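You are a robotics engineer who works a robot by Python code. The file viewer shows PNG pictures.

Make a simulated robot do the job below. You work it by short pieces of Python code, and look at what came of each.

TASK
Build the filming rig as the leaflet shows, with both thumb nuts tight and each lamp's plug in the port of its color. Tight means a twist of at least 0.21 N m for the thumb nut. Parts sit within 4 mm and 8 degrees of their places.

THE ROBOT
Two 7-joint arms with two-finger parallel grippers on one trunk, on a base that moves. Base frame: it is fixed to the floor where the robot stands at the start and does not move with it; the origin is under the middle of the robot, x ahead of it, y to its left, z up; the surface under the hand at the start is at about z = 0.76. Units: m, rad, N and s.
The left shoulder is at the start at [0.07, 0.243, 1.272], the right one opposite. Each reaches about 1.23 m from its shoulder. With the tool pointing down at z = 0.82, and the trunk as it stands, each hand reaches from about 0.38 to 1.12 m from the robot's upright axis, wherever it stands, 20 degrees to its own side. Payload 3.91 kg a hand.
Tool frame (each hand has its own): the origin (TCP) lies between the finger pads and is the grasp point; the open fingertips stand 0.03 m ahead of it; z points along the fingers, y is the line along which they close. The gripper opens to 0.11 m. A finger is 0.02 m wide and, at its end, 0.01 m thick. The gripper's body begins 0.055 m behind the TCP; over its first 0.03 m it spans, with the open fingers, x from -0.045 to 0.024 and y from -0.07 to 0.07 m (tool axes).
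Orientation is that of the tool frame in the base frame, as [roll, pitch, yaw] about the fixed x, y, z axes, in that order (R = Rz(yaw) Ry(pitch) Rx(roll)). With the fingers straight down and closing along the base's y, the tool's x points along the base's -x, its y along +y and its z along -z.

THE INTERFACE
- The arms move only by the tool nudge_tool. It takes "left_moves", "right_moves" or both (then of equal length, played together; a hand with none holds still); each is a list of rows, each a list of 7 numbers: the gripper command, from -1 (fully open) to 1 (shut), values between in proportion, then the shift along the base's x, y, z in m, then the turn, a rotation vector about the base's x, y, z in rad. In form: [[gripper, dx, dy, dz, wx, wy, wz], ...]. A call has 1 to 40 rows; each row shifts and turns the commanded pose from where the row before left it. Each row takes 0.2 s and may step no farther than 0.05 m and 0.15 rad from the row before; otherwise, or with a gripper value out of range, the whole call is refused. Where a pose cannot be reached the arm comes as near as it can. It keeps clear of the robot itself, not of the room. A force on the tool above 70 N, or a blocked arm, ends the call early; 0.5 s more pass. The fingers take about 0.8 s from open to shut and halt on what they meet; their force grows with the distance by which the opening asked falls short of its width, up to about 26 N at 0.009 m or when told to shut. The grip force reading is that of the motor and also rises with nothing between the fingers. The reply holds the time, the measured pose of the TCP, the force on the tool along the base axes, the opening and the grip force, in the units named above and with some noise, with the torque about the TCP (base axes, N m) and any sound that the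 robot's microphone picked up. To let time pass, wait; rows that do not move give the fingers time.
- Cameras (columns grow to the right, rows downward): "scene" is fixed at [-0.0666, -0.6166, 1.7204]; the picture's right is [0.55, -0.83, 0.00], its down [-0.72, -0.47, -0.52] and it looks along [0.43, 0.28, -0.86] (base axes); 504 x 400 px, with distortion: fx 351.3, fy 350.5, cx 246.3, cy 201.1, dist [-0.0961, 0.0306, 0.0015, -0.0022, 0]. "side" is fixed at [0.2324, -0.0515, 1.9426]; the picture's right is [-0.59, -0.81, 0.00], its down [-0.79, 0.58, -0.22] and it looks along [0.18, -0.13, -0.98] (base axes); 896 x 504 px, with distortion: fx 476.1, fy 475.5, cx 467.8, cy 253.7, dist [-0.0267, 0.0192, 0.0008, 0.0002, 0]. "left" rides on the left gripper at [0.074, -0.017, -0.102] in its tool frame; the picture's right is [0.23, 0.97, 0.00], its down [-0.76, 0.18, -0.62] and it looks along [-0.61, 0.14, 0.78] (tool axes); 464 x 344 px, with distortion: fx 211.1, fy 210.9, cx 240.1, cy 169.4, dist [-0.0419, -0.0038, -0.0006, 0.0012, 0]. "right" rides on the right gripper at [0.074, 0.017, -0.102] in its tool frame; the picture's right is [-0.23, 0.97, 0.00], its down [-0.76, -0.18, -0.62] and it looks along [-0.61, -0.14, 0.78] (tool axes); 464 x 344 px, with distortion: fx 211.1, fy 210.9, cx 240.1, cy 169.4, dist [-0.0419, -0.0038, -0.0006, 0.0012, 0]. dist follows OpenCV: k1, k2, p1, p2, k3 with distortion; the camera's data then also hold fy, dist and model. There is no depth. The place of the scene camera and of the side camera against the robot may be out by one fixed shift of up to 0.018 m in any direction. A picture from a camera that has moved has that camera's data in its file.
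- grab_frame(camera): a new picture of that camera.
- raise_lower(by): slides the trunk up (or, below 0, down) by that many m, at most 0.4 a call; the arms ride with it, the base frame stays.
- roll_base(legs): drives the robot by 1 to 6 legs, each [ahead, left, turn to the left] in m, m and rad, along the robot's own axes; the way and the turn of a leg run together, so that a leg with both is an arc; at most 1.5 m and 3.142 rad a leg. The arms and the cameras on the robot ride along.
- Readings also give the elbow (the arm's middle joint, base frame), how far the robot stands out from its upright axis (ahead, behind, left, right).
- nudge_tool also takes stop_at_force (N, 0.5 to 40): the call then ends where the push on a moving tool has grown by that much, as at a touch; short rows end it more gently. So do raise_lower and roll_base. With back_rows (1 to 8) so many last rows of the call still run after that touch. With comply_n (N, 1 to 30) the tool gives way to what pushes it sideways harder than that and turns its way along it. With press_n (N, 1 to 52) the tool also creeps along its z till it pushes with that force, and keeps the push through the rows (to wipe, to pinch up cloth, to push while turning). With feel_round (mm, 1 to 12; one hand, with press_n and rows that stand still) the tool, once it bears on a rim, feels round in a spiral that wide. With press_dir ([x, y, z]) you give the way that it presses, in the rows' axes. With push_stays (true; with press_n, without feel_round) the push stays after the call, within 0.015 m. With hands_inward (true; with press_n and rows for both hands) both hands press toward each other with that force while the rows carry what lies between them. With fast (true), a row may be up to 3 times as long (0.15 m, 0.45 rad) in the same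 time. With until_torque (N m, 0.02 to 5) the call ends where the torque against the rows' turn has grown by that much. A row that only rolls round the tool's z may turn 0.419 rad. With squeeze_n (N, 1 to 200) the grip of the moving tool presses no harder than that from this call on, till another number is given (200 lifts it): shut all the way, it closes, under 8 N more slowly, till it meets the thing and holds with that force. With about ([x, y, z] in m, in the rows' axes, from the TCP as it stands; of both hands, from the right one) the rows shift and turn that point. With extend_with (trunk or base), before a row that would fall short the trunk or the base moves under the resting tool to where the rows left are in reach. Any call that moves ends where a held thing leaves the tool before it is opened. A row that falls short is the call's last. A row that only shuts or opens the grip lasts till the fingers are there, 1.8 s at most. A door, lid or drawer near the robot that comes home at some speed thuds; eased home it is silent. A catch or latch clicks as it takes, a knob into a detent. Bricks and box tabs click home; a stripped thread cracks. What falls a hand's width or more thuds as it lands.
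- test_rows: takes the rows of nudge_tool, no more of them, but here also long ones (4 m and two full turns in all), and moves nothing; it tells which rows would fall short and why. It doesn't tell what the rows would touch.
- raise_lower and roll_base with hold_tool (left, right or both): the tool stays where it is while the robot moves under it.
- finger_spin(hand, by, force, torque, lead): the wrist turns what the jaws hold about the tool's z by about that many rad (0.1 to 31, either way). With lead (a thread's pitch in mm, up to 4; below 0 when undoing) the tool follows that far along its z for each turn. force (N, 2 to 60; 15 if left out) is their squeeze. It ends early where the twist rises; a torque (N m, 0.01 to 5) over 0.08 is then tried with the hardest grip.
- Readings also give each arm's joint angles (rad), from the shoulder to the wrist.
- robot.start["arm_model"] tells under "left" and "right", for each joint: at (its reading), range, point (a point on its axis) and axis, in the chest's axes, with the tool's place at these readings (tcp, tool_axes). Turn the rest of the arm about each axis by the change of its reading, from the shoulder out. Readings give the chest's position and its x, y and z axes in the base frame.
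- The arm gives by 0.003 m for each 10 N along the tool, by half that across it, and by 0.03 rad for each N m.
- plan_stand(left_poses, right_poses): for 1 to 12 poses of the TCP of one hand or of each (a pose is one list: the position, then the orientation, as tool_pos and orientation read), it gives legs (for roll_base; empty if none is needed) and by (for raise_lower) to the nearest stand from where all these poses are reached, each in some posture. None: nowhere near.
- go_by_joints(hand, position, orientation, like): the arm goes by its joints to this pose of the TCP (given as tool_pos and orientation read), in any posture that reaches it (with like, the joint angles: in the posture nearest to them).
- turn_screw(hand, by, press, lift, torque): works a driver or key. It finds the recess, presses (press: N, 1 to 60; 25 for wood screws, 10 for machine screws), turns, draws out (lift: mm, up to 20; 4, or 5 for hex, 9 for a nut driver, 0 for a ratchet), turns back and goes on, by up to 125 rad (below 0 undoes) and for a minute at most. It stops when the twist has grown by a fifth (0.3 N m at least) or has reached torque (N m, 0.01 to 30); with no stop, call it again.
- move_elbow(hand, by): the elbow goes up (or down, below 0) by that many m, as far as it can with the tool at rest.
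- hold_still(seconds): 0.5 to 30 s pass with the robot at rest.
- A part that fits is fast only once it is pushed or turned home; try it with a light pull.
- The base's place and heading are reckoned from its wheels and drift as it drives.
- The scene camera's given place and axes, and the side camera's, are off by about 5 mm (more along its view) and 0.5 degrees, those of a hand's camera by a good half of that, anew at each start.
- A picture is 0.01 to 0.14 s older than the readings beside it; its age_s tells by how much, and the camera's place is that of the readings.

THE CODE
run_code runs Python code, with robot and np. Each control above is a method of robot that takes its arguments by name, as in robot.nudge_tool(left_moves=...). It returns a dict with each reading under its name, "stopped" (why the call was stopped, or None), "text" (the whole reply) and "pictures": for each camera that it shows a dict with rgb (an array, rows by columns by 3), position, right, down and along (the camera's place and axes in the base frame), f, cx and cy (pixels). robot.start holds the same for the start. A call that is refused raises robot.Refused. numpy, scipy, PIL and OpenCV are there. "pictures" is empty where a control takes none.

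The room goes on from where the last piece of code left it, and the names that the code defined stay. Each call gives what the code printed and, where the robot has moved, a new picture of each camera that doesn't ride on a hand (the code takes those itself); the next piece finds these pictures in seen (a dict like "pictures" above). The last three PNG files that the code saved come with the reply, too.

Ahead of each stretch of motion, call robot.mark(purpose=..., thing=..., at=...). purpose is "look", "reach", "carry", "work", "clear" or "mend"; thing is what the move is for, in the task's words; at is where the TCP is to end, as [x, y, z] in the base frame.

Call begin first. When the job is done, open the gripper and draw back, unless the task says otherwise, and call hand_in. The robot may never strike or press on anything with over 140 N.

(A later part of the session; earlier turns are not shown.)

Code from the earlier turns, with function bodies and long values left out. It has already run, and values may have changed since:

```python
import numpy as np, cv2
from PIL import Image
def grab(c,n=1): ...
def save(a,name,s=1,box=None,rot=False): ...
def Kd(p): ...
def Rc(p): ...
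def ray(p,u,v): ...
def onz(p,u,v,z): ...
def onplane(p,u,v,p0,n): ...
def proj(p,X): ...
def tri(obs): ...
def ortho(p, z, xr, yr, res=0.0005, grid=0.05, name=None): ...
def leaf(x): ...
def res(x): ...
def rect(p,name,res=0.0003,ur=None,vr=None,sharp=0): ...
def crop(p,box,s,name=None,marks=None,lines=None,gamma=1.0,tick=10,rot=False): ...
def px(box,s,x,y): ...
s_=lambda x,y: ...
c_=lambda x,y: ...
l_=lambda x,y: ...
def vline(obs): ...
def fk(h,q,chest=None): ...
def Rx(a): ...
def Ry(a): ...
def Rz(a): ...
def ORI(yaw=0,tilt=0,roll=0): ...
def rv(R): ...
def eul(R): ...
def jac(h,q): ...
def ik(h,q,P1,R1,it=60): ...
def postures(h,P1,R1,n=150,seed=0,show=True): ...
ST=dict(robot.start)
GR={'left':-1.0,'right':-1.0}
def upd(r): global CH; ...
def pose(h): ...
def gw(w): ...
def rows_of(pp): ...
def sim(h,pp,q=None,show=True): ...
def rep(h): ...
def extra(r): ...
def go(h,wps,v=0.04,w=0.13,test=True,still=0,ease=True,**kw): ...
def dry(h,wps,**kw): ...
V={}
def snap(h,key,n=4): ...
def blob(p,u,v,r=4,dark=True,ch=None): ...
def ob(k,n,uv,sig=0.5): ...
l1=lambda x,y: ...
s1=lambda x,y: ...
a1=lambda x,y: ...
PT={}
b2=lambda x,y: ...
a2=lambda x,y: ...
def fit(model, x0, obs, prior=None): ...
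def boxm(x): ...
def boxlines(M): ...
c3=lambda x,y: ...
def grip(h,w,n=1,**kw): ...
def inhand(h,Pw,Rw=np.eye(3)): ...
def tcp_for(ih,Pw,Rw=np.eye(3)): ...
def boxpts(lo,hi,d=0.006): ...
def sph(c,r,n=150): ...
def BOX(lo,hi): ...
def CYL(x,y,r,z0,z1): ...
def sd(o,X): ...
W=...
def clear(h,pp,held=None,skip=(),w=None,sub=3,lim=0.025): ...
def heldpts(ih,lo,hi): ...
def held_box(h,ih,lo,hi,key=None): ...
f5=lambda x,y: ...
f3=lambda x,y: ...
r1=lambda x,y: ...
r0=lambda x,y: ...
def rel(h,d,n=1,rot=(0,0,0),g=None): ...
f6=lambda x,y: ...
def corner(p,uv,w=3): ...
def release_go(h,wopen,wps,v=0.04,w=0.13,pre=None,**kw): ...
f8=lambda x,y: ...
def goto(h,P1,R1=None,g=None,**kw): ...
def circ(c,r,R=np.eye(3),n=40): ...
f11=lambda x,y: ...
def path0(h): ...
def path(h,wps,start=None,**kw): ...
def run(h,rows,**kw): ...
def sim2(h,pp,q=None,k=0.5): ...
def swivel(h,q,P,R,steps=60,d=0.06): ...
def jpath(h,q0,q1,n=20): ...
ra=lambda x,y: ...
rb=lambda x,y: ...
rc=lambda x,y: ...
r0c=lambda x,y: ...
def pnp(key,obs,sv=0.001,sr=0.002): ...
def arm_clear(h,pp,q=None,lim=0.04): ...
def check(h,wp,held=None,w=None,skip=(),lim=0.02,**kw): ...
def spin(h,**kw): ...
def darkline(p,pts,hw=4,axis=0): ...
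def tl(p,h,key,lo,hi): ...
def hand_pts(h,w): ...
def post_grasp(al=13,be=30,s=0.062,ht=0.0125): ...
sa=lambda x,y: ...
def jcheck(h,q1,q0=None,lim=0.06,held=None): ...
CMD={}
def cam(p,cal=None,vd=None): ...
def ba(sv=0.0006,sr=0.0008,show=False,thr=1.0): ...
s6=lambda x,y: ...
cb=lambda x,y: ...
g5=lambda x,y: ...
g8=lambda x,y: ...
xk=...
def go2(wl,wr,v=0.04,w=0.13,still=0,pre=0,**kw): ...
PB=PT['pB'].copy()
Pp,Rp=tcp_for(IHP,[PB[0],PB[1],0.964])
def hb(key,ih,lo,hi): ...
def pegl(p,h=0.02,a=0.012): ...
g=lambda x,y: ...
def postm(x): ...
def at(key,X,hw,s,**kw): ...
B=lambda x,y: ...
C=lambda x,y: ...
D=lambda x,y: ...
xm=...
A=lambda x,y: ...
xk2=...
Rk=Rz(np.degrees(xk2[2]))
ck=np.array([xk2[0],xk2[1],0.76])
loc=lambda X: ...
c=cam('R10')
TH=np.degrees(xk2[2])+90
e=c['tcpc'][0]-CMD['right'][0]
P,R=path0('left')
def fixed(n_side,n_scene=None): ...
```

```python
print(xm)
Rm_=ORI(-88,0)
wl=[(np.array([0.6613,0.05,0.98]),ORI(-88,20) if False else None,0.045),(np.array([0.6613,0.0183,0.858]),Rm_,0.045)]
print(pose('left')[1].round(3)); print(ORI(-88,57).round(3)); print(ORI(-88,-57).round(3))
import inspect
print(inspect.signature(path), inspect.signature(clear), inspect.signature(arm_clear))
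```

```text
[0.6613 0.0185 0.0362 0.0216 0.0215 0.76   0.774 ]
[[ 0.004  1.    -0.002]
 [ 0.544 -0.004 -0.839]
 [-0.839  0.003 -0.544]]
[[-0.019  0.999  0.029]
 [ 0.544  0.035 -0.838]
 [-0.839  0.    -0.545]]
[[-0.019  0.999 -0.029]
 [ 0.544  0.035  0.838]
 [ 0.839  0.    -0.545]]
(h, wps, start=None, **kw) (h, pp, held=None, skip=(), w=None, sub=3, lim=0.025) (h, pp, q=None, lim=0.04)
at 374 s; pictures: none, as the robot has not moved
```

```python
wl=[(np.array([0.655,0.065,1.02]),ORI(-88,25),0.045),(np.array([0.6625,0.03,0.93]),ORI(-88,5),0.045),(np.array([0.6613,0.0185,0.858]),Rm_,0.045)]
check('left',wl,w=0.045,lim=0.03)
check('left',wl+[(np.array([0.6613,0.0185,0.795]),Rm_,0.045)],w=0.045,lim=0.03)
```

```text
11 rows every row is in reach
  clr ('fingers', 'mic') 9.8 at [0.661 0.018 0.858]
  clr ('body', 'stub') 13.2 at [0.661 0.018 0.858]
  clr ('body', 'post') 15.6 at [0.661 0.018 0.858]
  clr ('body', 'pB') 21.6 at [0.661 0.018 0.858]
  clr ('fingers', 'stub') 28.9 at [0.661 0.019 0.863]
sim2 elbow min [0.3496 0.4777 1.141 ] max [0.4866 0.6655 1.1744] err 0.0 q [ 0.93  0.36 -1.51  1.6   0.96 -1.42 -0.27]
  arm [(('fore', 'post'), 28)]
12 rows every row is in reach
  clr ('fingers', 'table') 5.0 at [0.661 0.018 0.795]
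  clr ('fingers', 'mic') 7.8 at [0.661 0.018 0.833]
  clr ('body', 'stub') 12.2 at [0.661 0.018 0.844]
  clr ('body', 'post') 15.6 at [0.661 0.018 0.844]
  clr ('body', 'pB') 21.6 at [0.661 0.018 0.833]
  clr ('body', 'mic') 28.0 at [0.661 0.018 0.795]
  clr ('fingers', 'stub') 29.1 at [0.662 0.021 0.871]
sim2 elbow min [0.3502 0.4626 1.1188] max [0.487  0.6653 1.1759] err 0.0 q [ 0.88  0.34 -1.54  1.5   0.93 -1.34 -0.3 ]
  arm [(('fore', 'post'), 24)]
at 374 s; pictures: scene, side
```

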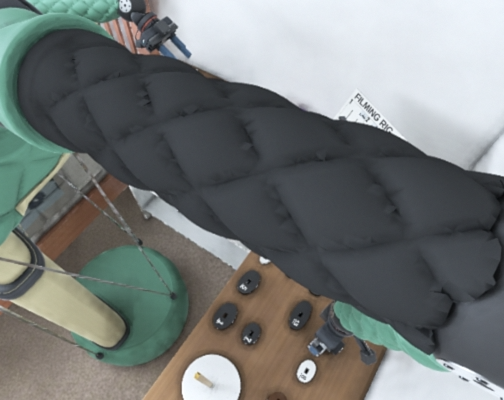

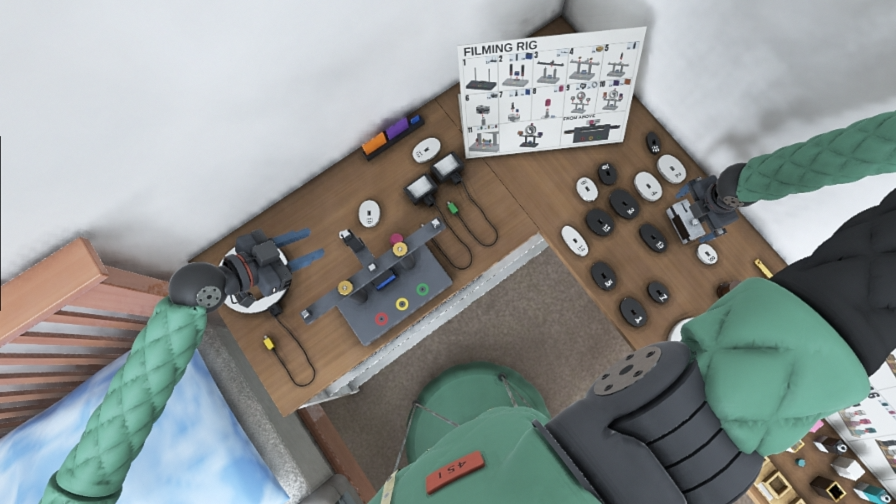

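```python
snap('left','L37')
crop(cam('L37'),(0,0,464,344),3,'a.png',lines=boxlines(boxm(xm))+[circ([xm[0],xm[1],0.8205],0.01)],tick=50)
print(proj(cam('L37'),[xm[0],xm[1],0.8]))
```

```text
[353.7348 -99.8151]
at 374 s; pictures: a.png
```

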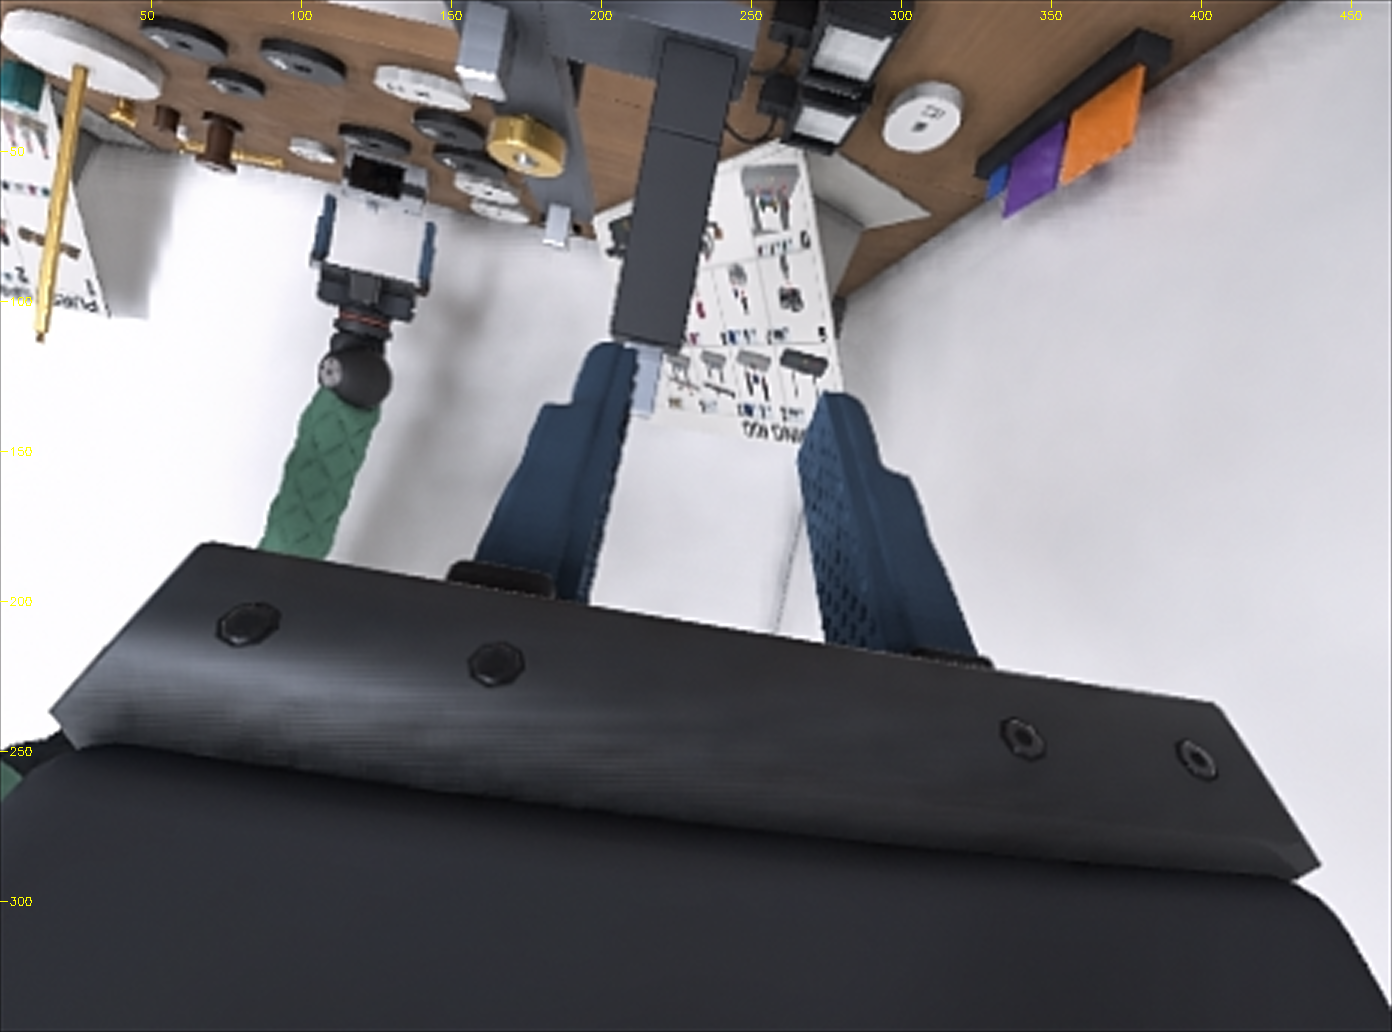

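```python
robot.mark(purpose='reach',thing='camera (right hand) and microphone (left hand)',at=[0.1908,-0.6877,0.818])
P,R=path0('right'); print(P)
wl=[(np.array([0.657,0.065,1.02]),ORI(-88,25),0.045),(np.array([0.6635,0.03,0.93]),ORI(-88,5),0.045),(np.array([0.6613,0.0185,0.862]),Rm_,0.045)]
r=go2(wl,[(np.array([P[0],P[1],0.818]),R,0.11)],still=1)
snap('left','L38'); snap('right','R13')
crop(cam('L38'),(130,20,350,220),5,'a.png',lines=boxlines(boxm(xm))+[circ([xm[0],xm[1],0.8205],0.01)],tick=20)
crop(cam('R13'),(100,20,400,240),4,'b.png',lines=boxlines(boxm(xk2)),tick=20)
```

```text
[ 0.1906 -0.6879  0.852 ]
left t 376.2 P [0.6633 0.0204 0.8632] z [ 0.003  0.    -1.   ] y [0.999 0.034 0.003] F [0.8, 0.3, 0.7] T [0.0, -0.01, -0.01] w 0.0452 gf 0.1
   q [0.927, 0.38, -1.499, 1.639, 0.956, -1.44, -0.258] el [0.4871, 0.4875, 1.1446] chest [0.0093, 0.0715, 1.45]
   err [2.  1.9 1.2]
right t 376.2 P [ 0.1923 -0.6873  0.8193] z [ 0.003  0.    -1.   ] y [-0.969  0.247 -0.003] F [0.1, 0.0, -0.2] T [-0.02, 0.03, 0.01] w 0.1096 gf 0.0
   q [0.134, 1.731, -1.463, 1.845, 1.122, -0.262, -0.846] el [0.0658, -0.703, 1.5002] chest [0.0093, 0.0715, 1.45]
   err [1.7 0.6 1.3]
at 376 s; pictures: scene, side, a.png, b.png
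```

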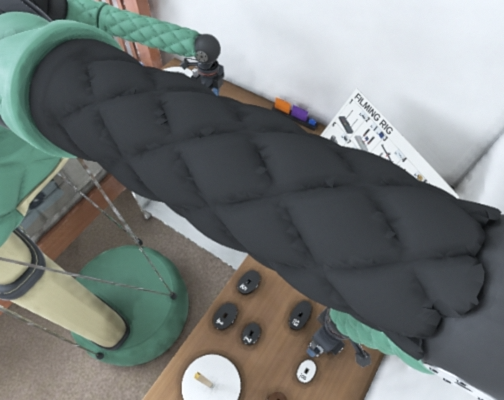

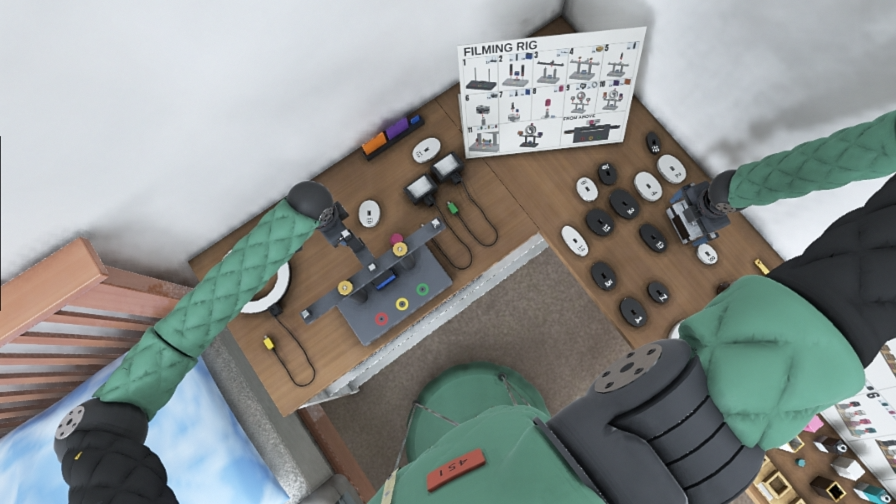

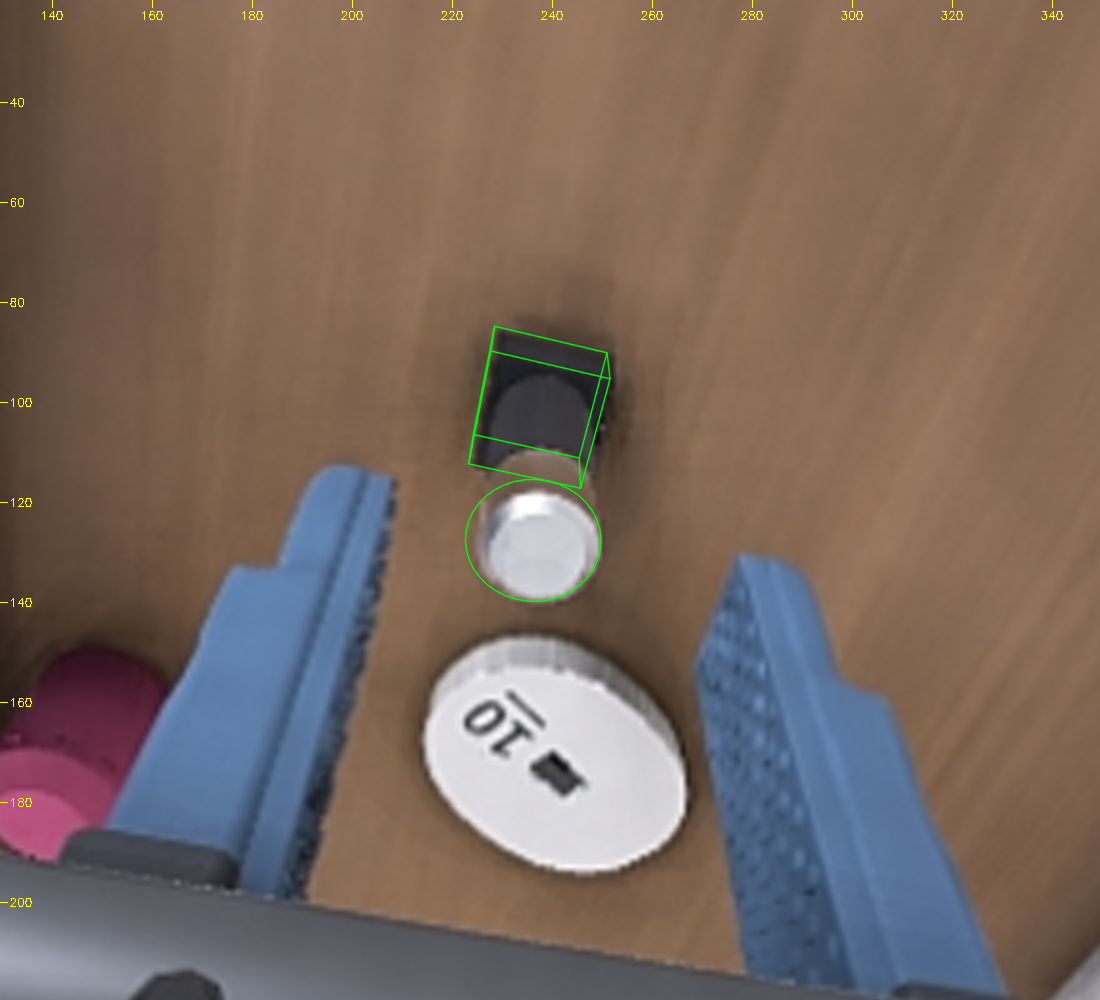

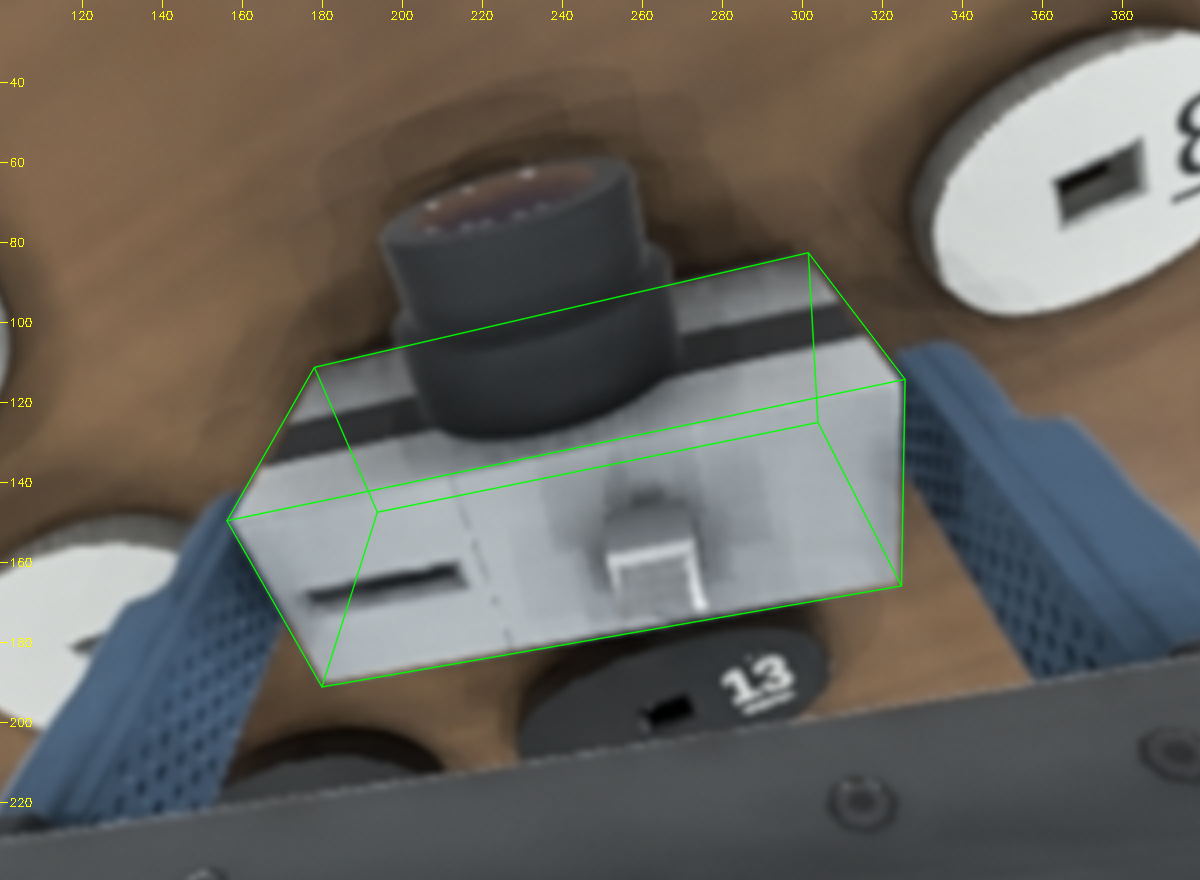

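```python
print(cam('L38')['tcpc'][0], cam('R13')['tcpc'][0])
robot.mark(purpose='reach',thing='microphone (left hand), grip camera (right hand)',at=[0.6613,0.0185,0.795])
Pl,Rl=path0('left'); Pr,Rr=path0('right')
d=np.array([0.6613,0.0185,0.7955])-cam('L38')['tcpc'][0]; print(d)
d[:2]*=0.6
pl=path('left',[(Pl+d,Rl,0.045)],v=0.02); rl=rows_of(pl); print(np.round(rl,4))
rl+= [[rl[-1][0],0,0,0,0,0,0]]
rr=[[1,0,0,0,0,0,0]]*len(rl)
r=upd(robot.nudge_tool(left_moves=rl,right_moves=rr,squeeze_n=200)); GR['left']=rl[-1][0]; GR['right']=1
print(r['stopped']); CMD['left']=pl[-1][:2]
rep('left'); rep('right')
snap('left','L39'); snap('right','R14')
crop(cam('L39'),(130,40,350,240),5,'a.png',lines=boxlines(boxm(xm))+[circ([xm[0],xm[1],0.8205],0.01)],tick=20)
crop(cam('R14'),(100,20,400,240),4,'b.png',lines=boxlines(boxm(xk2)),tick=20)
print(cam('L39')['tcpc'][0], cam('R14')['tcpc'][0])
```

```text
[0.6637 0.0202 0.863 ] [ 0.1919 -0.6874  0.8193]
[-0.0024 -0.0017 -0.0675]
[[ 0.1818 -0.0002 -0.0001 -0.0077  0.      0.      0.    ]
 [ 0.1818 -0.0004 -0.0002 -0.0164  0.      0.      0.    ]
 [ 0.1818 -0.0004 -0.0003 -0.0193  0.      0.      0.    ]
 [ 0.1818 -0.0004 -0.0002 -0.0164  0.      0.      0.    ]
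 [ 0.1818 -0.0002 -0.0001 -0.0077  0.      0.      0.    ]]
None
left t 377.6 P [0.6606 0.0183 0.7966] z [ 0.003  0.    -1.   ] y [0.999 0.034 0.003] F [0.6, -0.3, 1.4] T [-0.02, 0.02, 0.02] w 0.0452 gf 0.0
   q [0.88, 0.351, -1.536, 1.538, 0.915, -1.353, -0.288] el [0.4759, 0.469, 1.118] chest [0.0092, 0.0712, 1.4496]
right t 377.6 P [ 0.1927 -0.6877  0.8189] z [ 0.001  0.001 -1.   ] y [-0.969  0.247 -0.001] F [0.3, -0.5, -0.4] T [0.01, 0.04, 0.02] w 0.0959 gf 25.8
   q [0.131, 1.731, -1.459, 1.845, 1.131, -0.262, -0.855] el [0.0658, -0.703, 1.5002] chest [0.0092, 0.0712, 1.4496]
[0.6601 0.0181 0.7965] [ 0.1925 -0.6881  0.818 ]
at 378 s; pictures: scene, side, a.png, b.png
```

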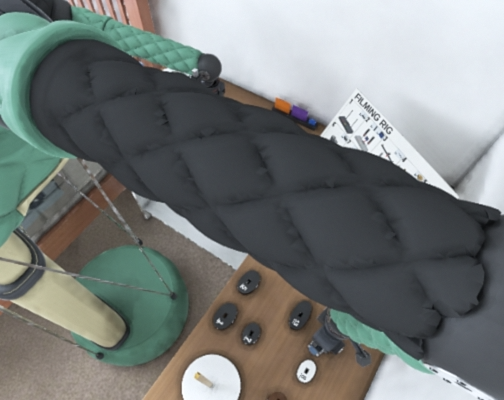

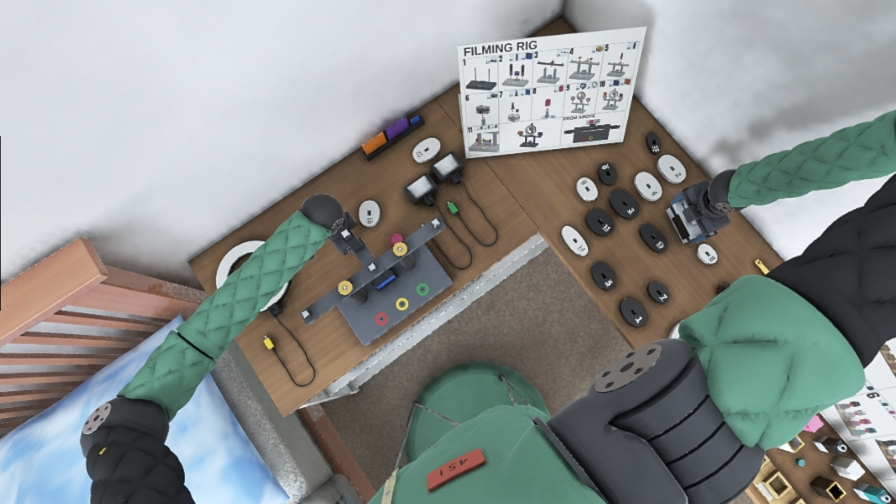

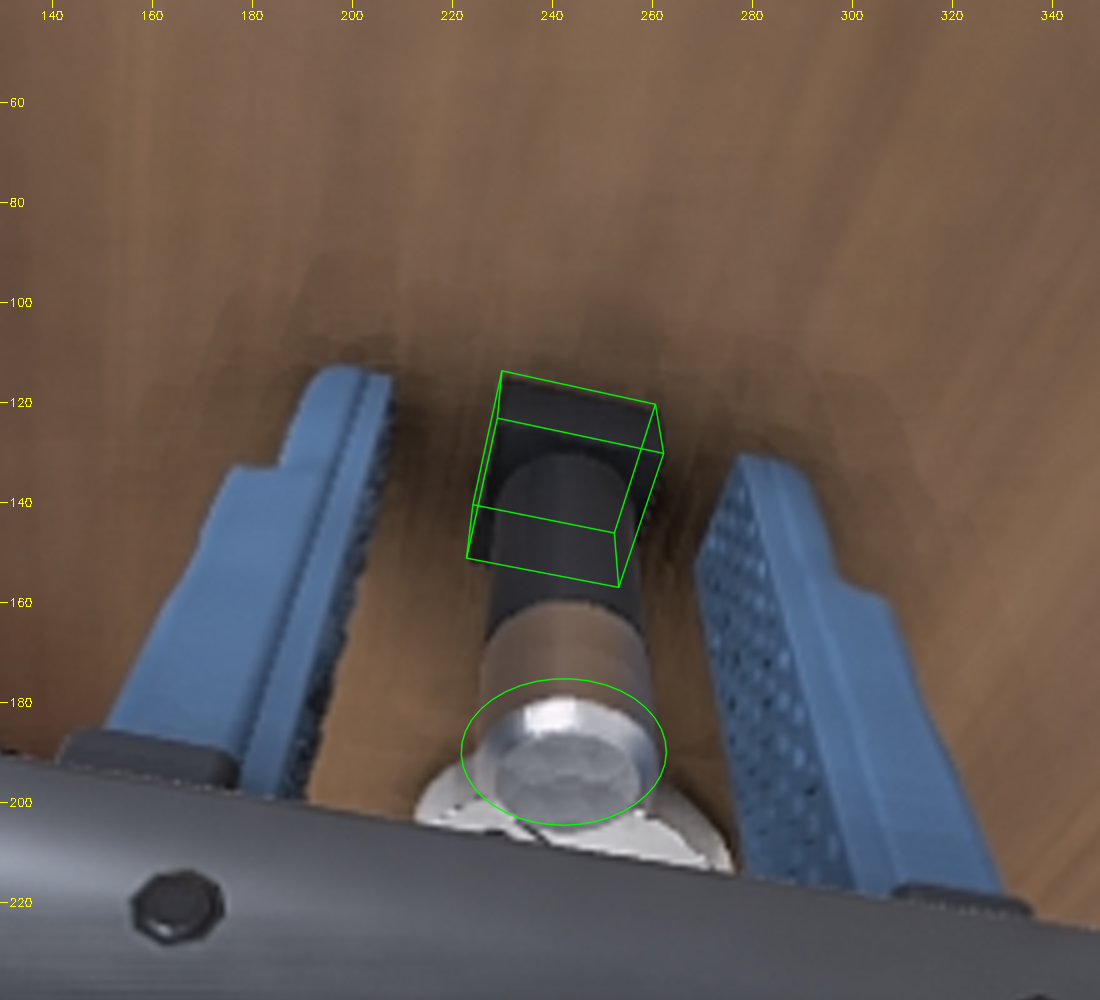

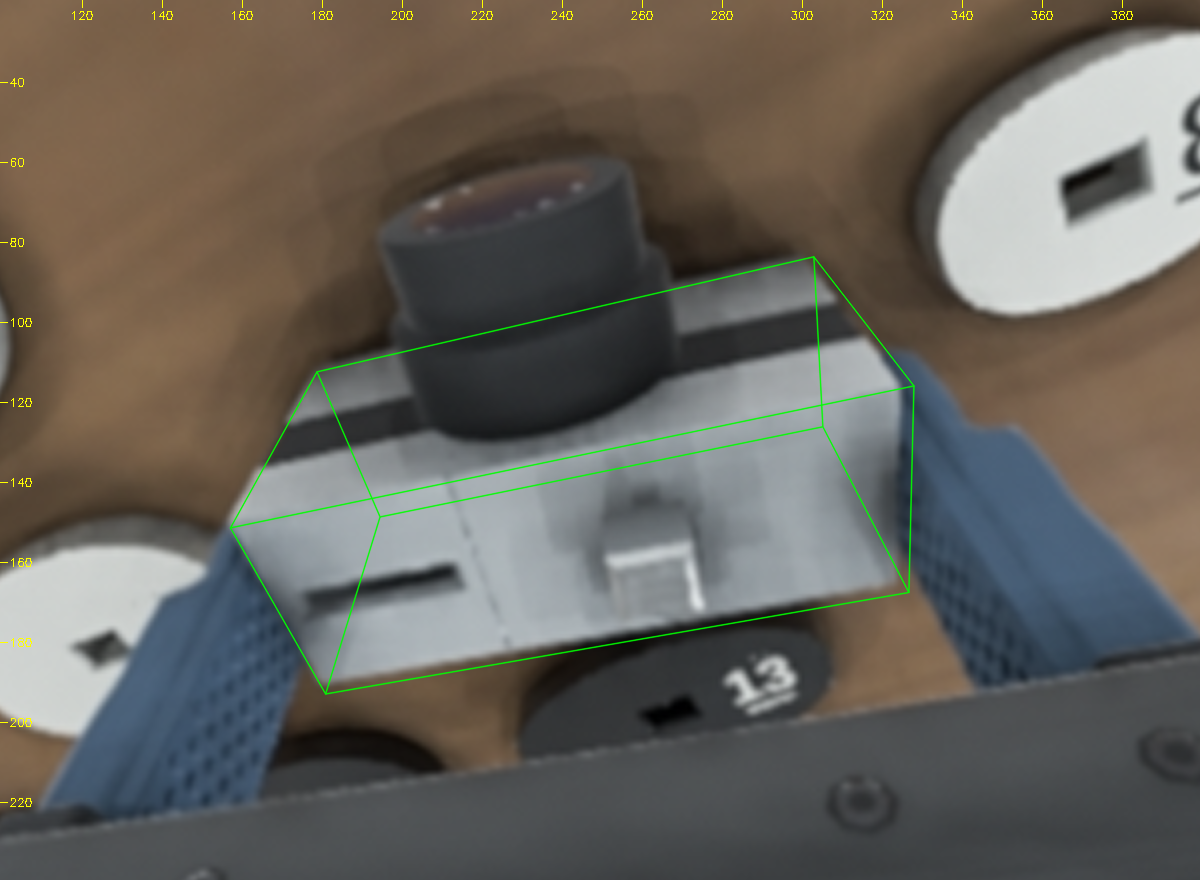

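```python
r=grip('left',0.0)
snap('left','L40')
crop(cam('L40'),(130,40,350,240),5,'a.png',lines=boxlines(boxm(xm))+[circ([xm[0],xm[1],0.8205],0.01)],tick=20)
print(cam('L40')['tcpc'][0])
Pc,Rc_=cam('R13')['tcpc']
Rk=Rz(np.degrees(xk2[2]))
ihK=(Rc_.T@(np.array([xk2[0],xk2[1],0.76])-Pc),Rc_.T@Rk); print(ihK)
# target: local +x -> world -y, local -y (lens) -> world -x
RkT=Rz(-90)
Pt,Rt=tcp_for(ihK,[0.5773,-0.0018,1.046],RkT); print(Pt,Rt.round(4))
W.pop('camera'); W.pop('mic')
heldK=np.vstack([heldpts(ihK,[-0.0486,-0.0176,0],[0.0486,0.0176,0.0556]),heldpts(ihK,[-0.021,-0.045,0.007],[0.021,-0.0176,0.049])])
Pr,Rr=path0('right')
wr=[(Pr+[0.0,0.01,0.07],Rr,0),(np.array([0.33,-0.46,1.02]),ORI(48,0),0),(np.array([0.52,-0.14,1.125]),ORI(10,0),0),(Pt,Rt,0)]
check('right',wr,held=heldK,w=0.096,lim=0.04)
Pl,Rl=path0('left')
wl=[(Pl+[0.002,0.0,0.07],Rl,0),(np.array([0.665,0.07,1.0]),ORI(-89,0),0),(np.array([0.60,0.17,1.14]),ORI(-90,0),0)]
check('left',wl,w=0.0215,lim=0.03)
```

```text
left t 378.4 P [0.6605 0.0175 0.7952] z [-0.001  0.003 -1.   ] y [ 0.999  0.033 -0.001] F [0.3, 0.9, -0.2] T [0.01, 0.02, 0.04] w 0.0209 gf 26.0
   q [0.88, 0.349, -1.536, 1.534, 0.916, -1.354, -0.29] el [0.4737, 0.4739, 1.1165] chest [0.0093, 0.0712, 1.4496]
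   err mm [ 0.7 -0.   0.7] mrad [ 3.   0.7 -1.7]
[0.6607 0.0176 0.7958]
(array([0.0007, 0.0007, 0.0593]), array([[ 0.0007, -1.    , -0.0009],
       [-1.    , -0.0007, -0.0006],
       [ 0.0006,  0.0009, -1.    ]]))
[ 0.578  -0.0024  1.1053] [[-1.     -0.0007  0.0009]
 [-0.0007  1.     -0.0006]
 [-0.0009 -0.0006 -1.    ]]
24 rows every row is in reach
  clr ('held', 'table2') 3.9 at [ 0.191 -0.687  0.823]
  clr ('held', 'post') 8.0 at [ 0.578 -0.002  1.105]
  clr ('fingers', 'table2') 33.3 at [ 0.191 -0.687  0.823]
sim2 elbow min [ 0.0359 -0.7093  1.2166] max [ 0.4488 -0.4806  1.575 ] err 0.0 q [ 1.01  0.68 -1.27  2.16  1.17 -1.75  1.38]
  arm []
12 rows every row is in reach
  clr ('fingers', 'table') 9.6 at [0.66  0.018 0.8  ]
  clr ('body', 'stub') 10.9 at [0.66  0.018 0.8  ]
  clr ('body', 'post') 14.8 at [0.66  0.018 0.81 ]
  clr ('body', 'pB') 20.4 at [0.66  0.018 0.81 ]
sim2 elbow min [0.4619 0.466  1.1241] max [0.4976 0.6481 1.2756] err 0.0 q [ 1.12  0.72 -1.32  2.15  1.27 -1.7  -0.21]
  arm [(('fore', 'post'), 23)]
at 378 s; pictures: scene, side, a.png
```

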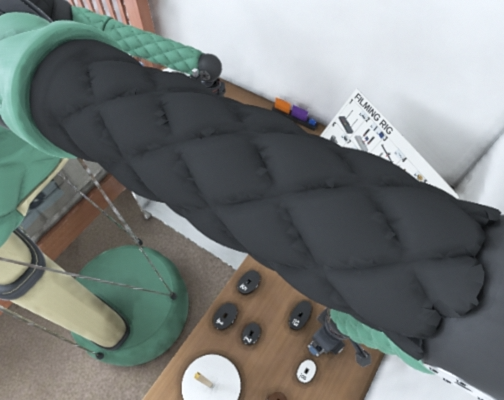

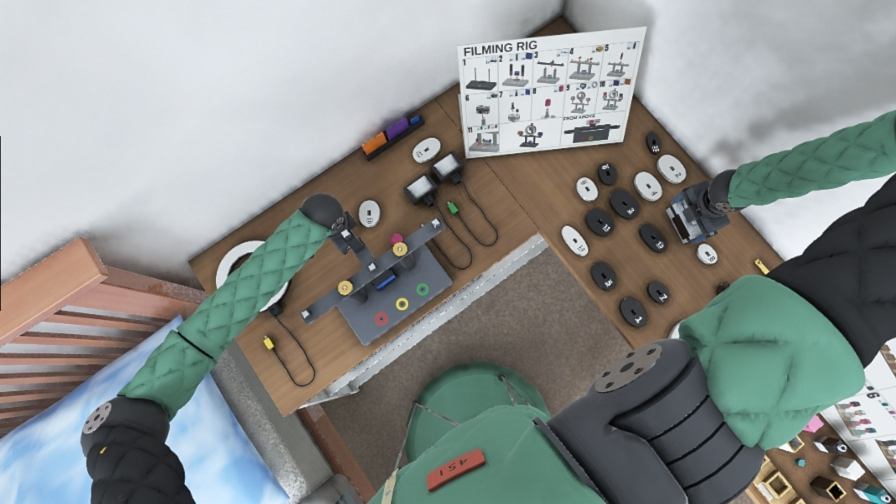

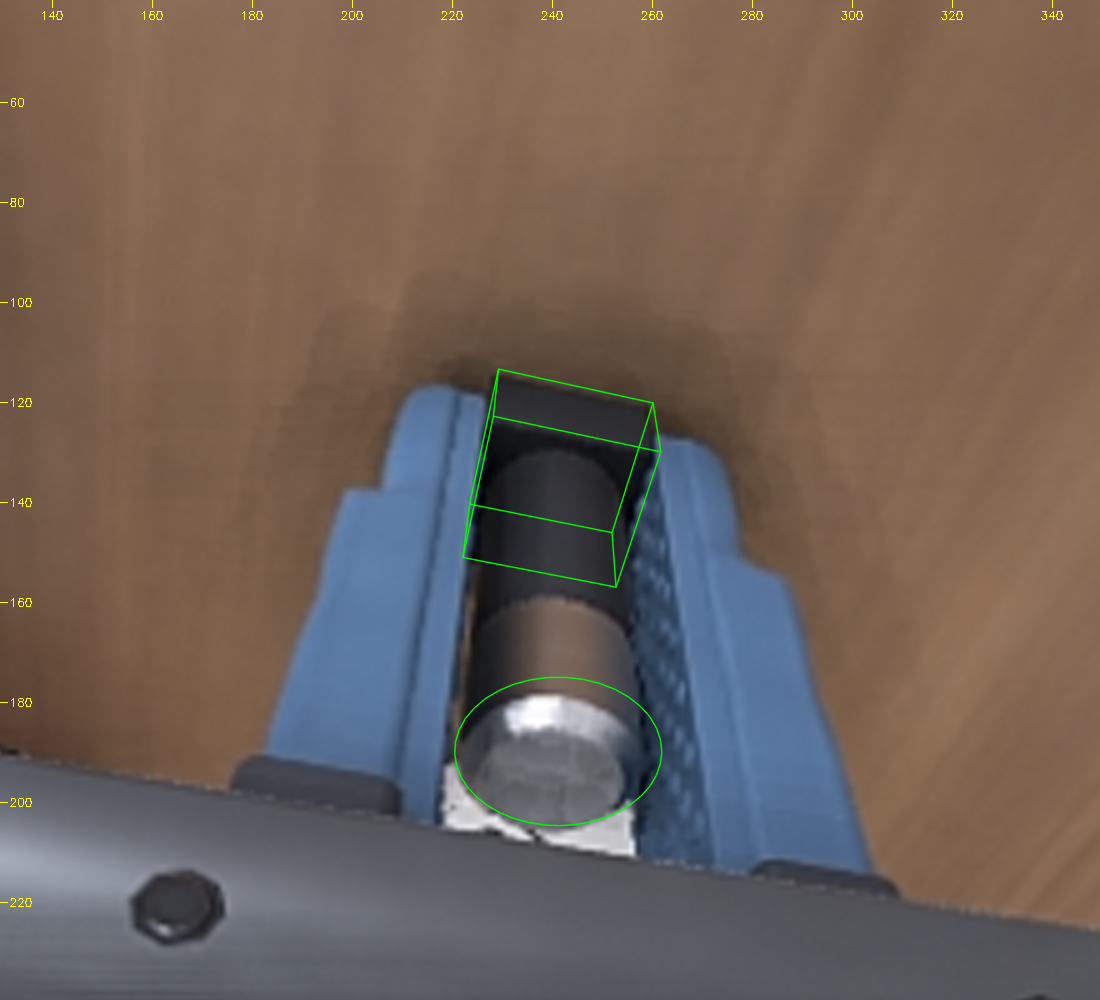

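```python
Pm_,Rm2=cam('L40')['tcpc']; ihM=(Rm2.T@(np.array([0.6607,0.0183,0.76])-Pm_),np.array([[0,1,0],[1,0,0],[0,0,-1.]])); print(ihM[0], (Rm2.T@Rz(2)).round(3))
robot.mark(purpose='carry',thing='camera onto the post',at=[0.578,-0.002,1.105])
wr[-1]=(Pt,ORI(0,0),0)
r=go2(wl,wr,still=1)
snap('right','R15'); snap('left','L41')
c=cam('R15'); print(c['tcpc'][0], rv(c['tcpc'][1]@ORI(0,0).T))
L=hb('R15',ihK,[-0.0486,-0.0176,0],[0.0486,0.0176,0.0556])+pegl(PT['pC'])+pegl(PT['pR'])+pegl([0.515,0.1635,0.9525])
crop(c,(0,0,464,240),3.5,'a.png',lines=L,marks=[PT['portR'],PT['portY'],PT['portG']],tick=20)
crop(cam('L41'),(0,0,464,344),3,'b.png',tick=50)
```

```text
[0.0005 0.     0.0358] [[ 0.002  1.     0.004]
 [ 1.    -0.002 -0.001]
 [-0.001  0.004 -1.   ]]
left t 384.6 P [0.6012 0.1683 1.1415] z [ 0.003  0.002 -1.   ] y [ 1.    -0.003  0.003] F [-0.1, 0.8, -0.8] T [0.0, 0.01, -0.03] w 0.0209 gf 26.3
   q [1.129, 0.717, -1.314, 2.173, 1.262, -1.719, -0.182] el [0.4657, 0.6498, 1.2735] chest [0.0135, 0.0798, 1.4491]
   err [ 1.2 -1.7  1.5]
right t 384.6 P [ 0.5788 -0.0019  1.107 ] z [ 0.003 -0.006 -1.   ] y [-0.003  1.    -0.006] F [0.0, -0.2, -2.3] T [0.03, -0.05, 0.02] w 0.0959 gf 26.0
   q [0.991, 0.684, -1.246, 2.19, 1.161, -1.773, 1.386] el [0.4466, -0.481, 1.2178] chest [0.0135, 0.0798, 1.4491]
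   err [0.8 0.5 1.7]
[ 0.5786 -0.0021  1.1072] [-0.0053 -0.0009  0.0036]
at 385 s; pictures: scene, side, a.png, b.png
```

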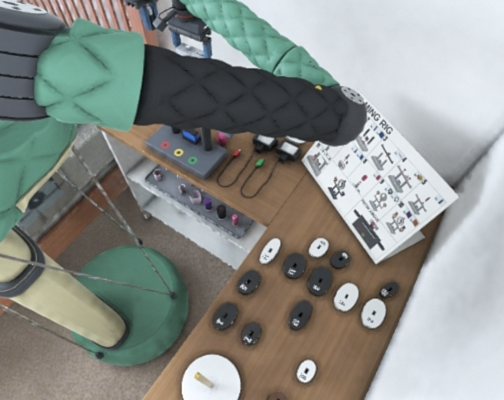

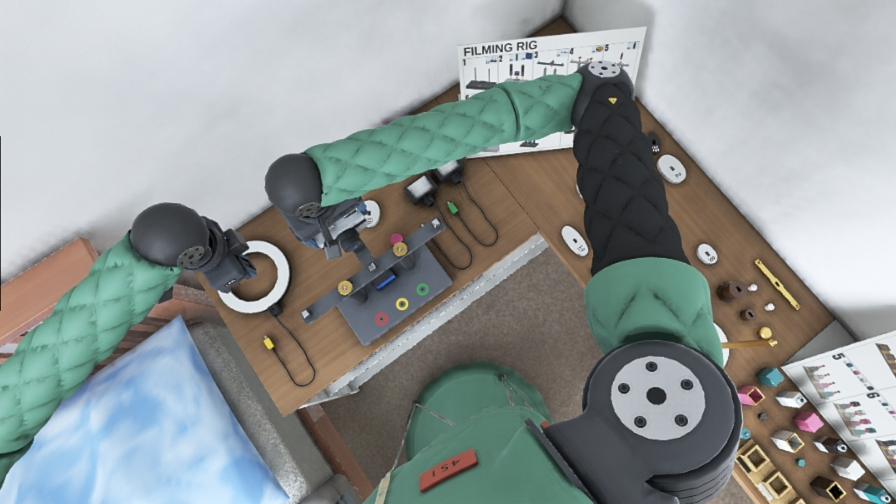

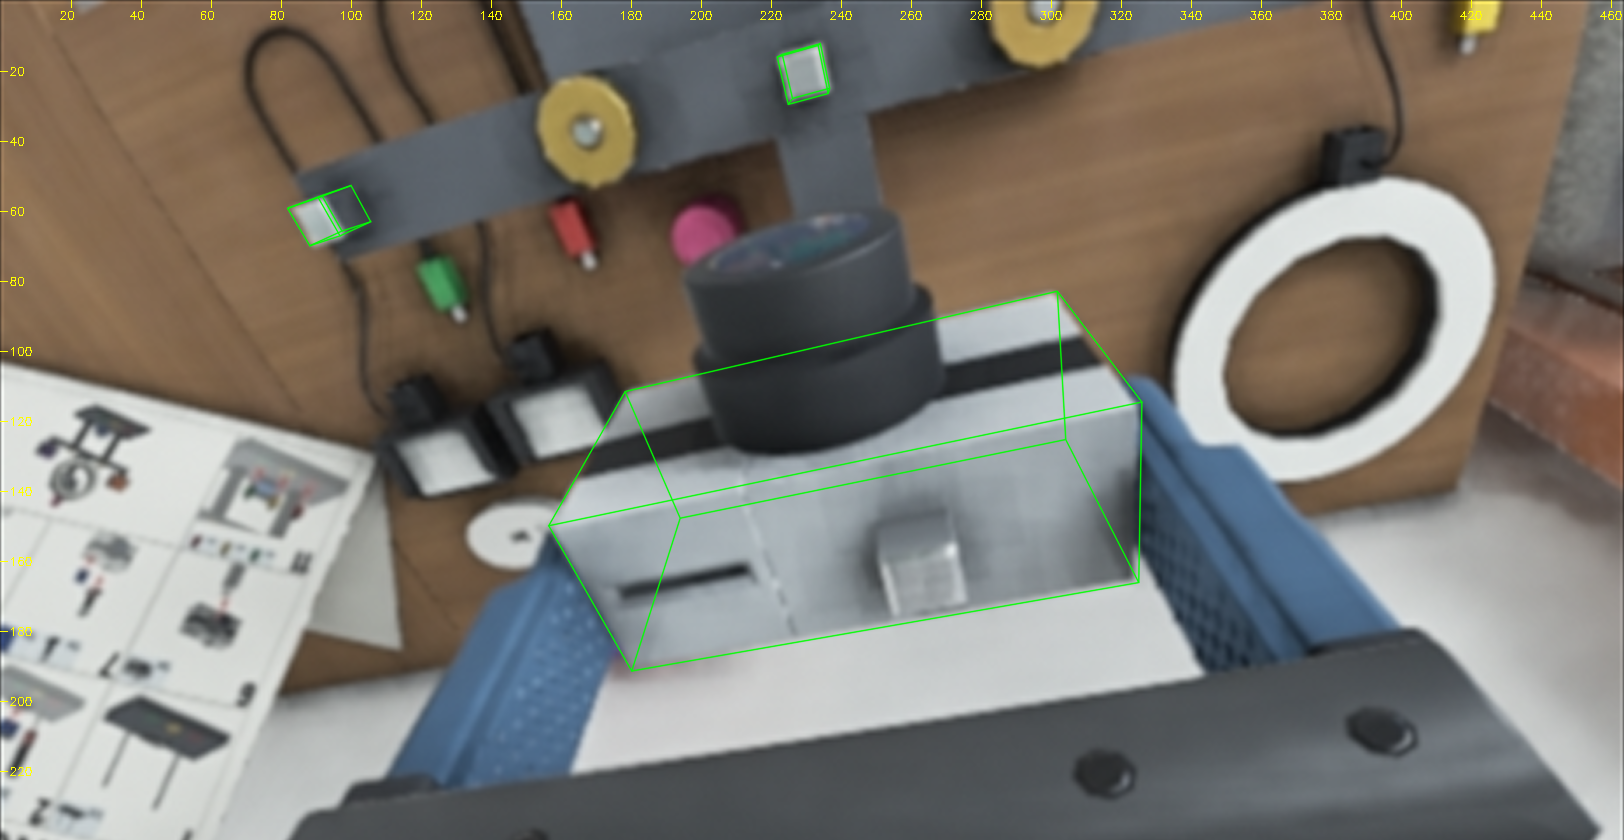

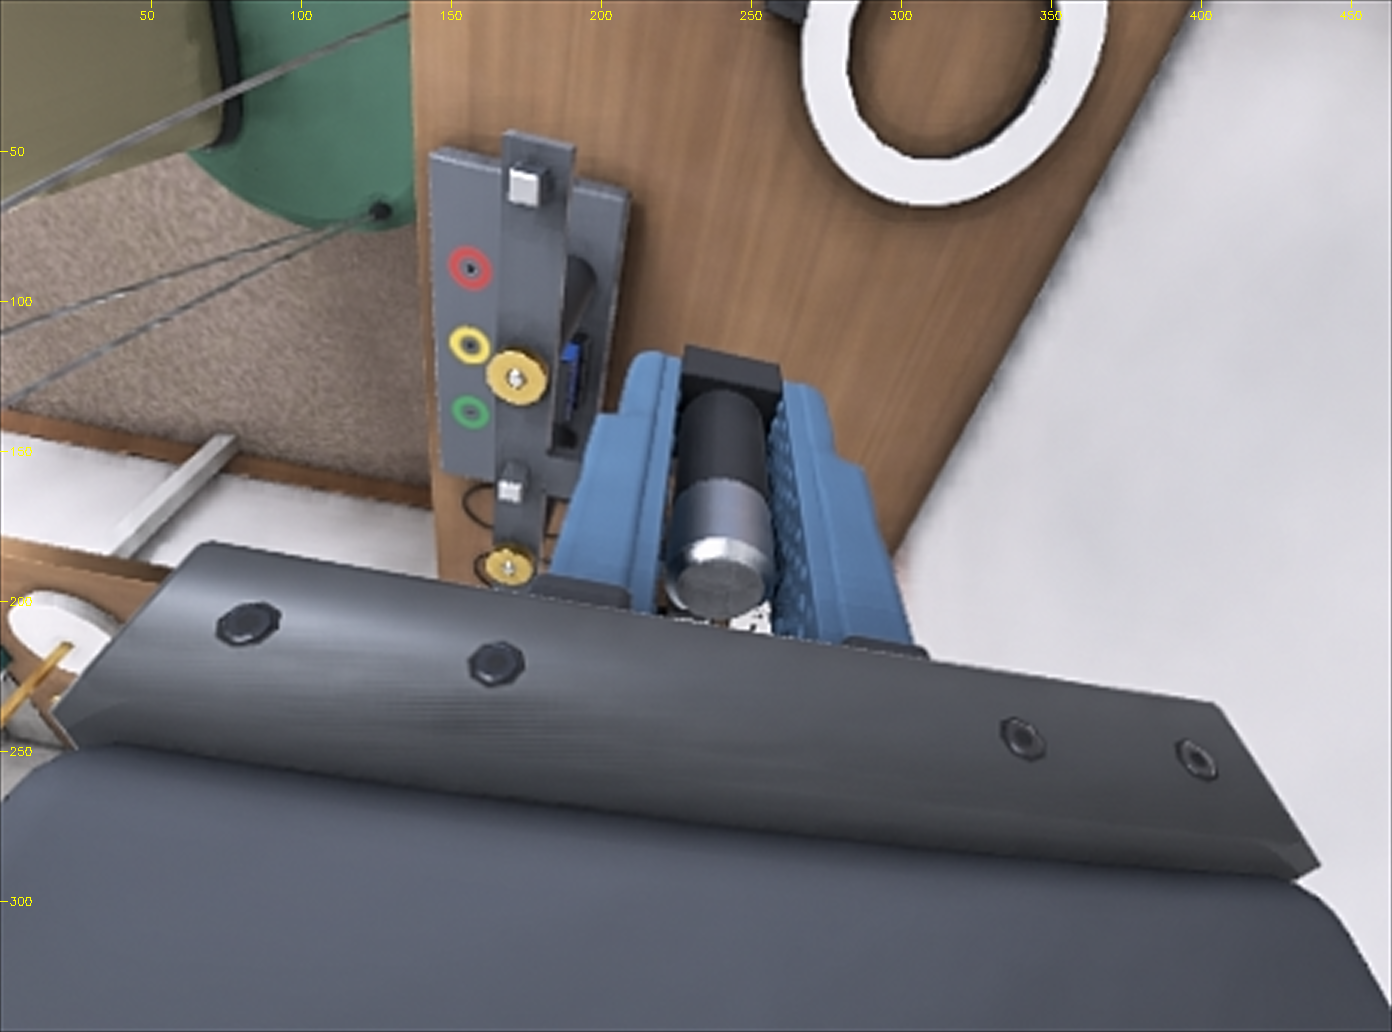

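```python
c=cam('R15')
a=at('R15',PT['pC'],22,12,lines=pegl(PT['pC']),tick=10)
b=at('R15',PT['pR'],22,12,lines=pegl(PT['pR']),tick=10)
d=at('R15',[0.5145,-0.0716,0.949],22,12,lines=[circ([0.5154,-0.0716,0.949],0.004)],tick=10)
Image.fromarray(np.hstack([a,b,d])).save('a.png')
crop(c,(140,70,340,200),7,'b.png',lines=hb('R15',ihK,[-0.0486,-0.0176,0],[0.0486,0.0176,0.0556]),tick=10)
P,R=c['tcpc']; print(P+R@ihK[0])
```

```text
[ 0.5779 -0.0017  1.0479]
at 385 s; pictures: a.png, b.png
```

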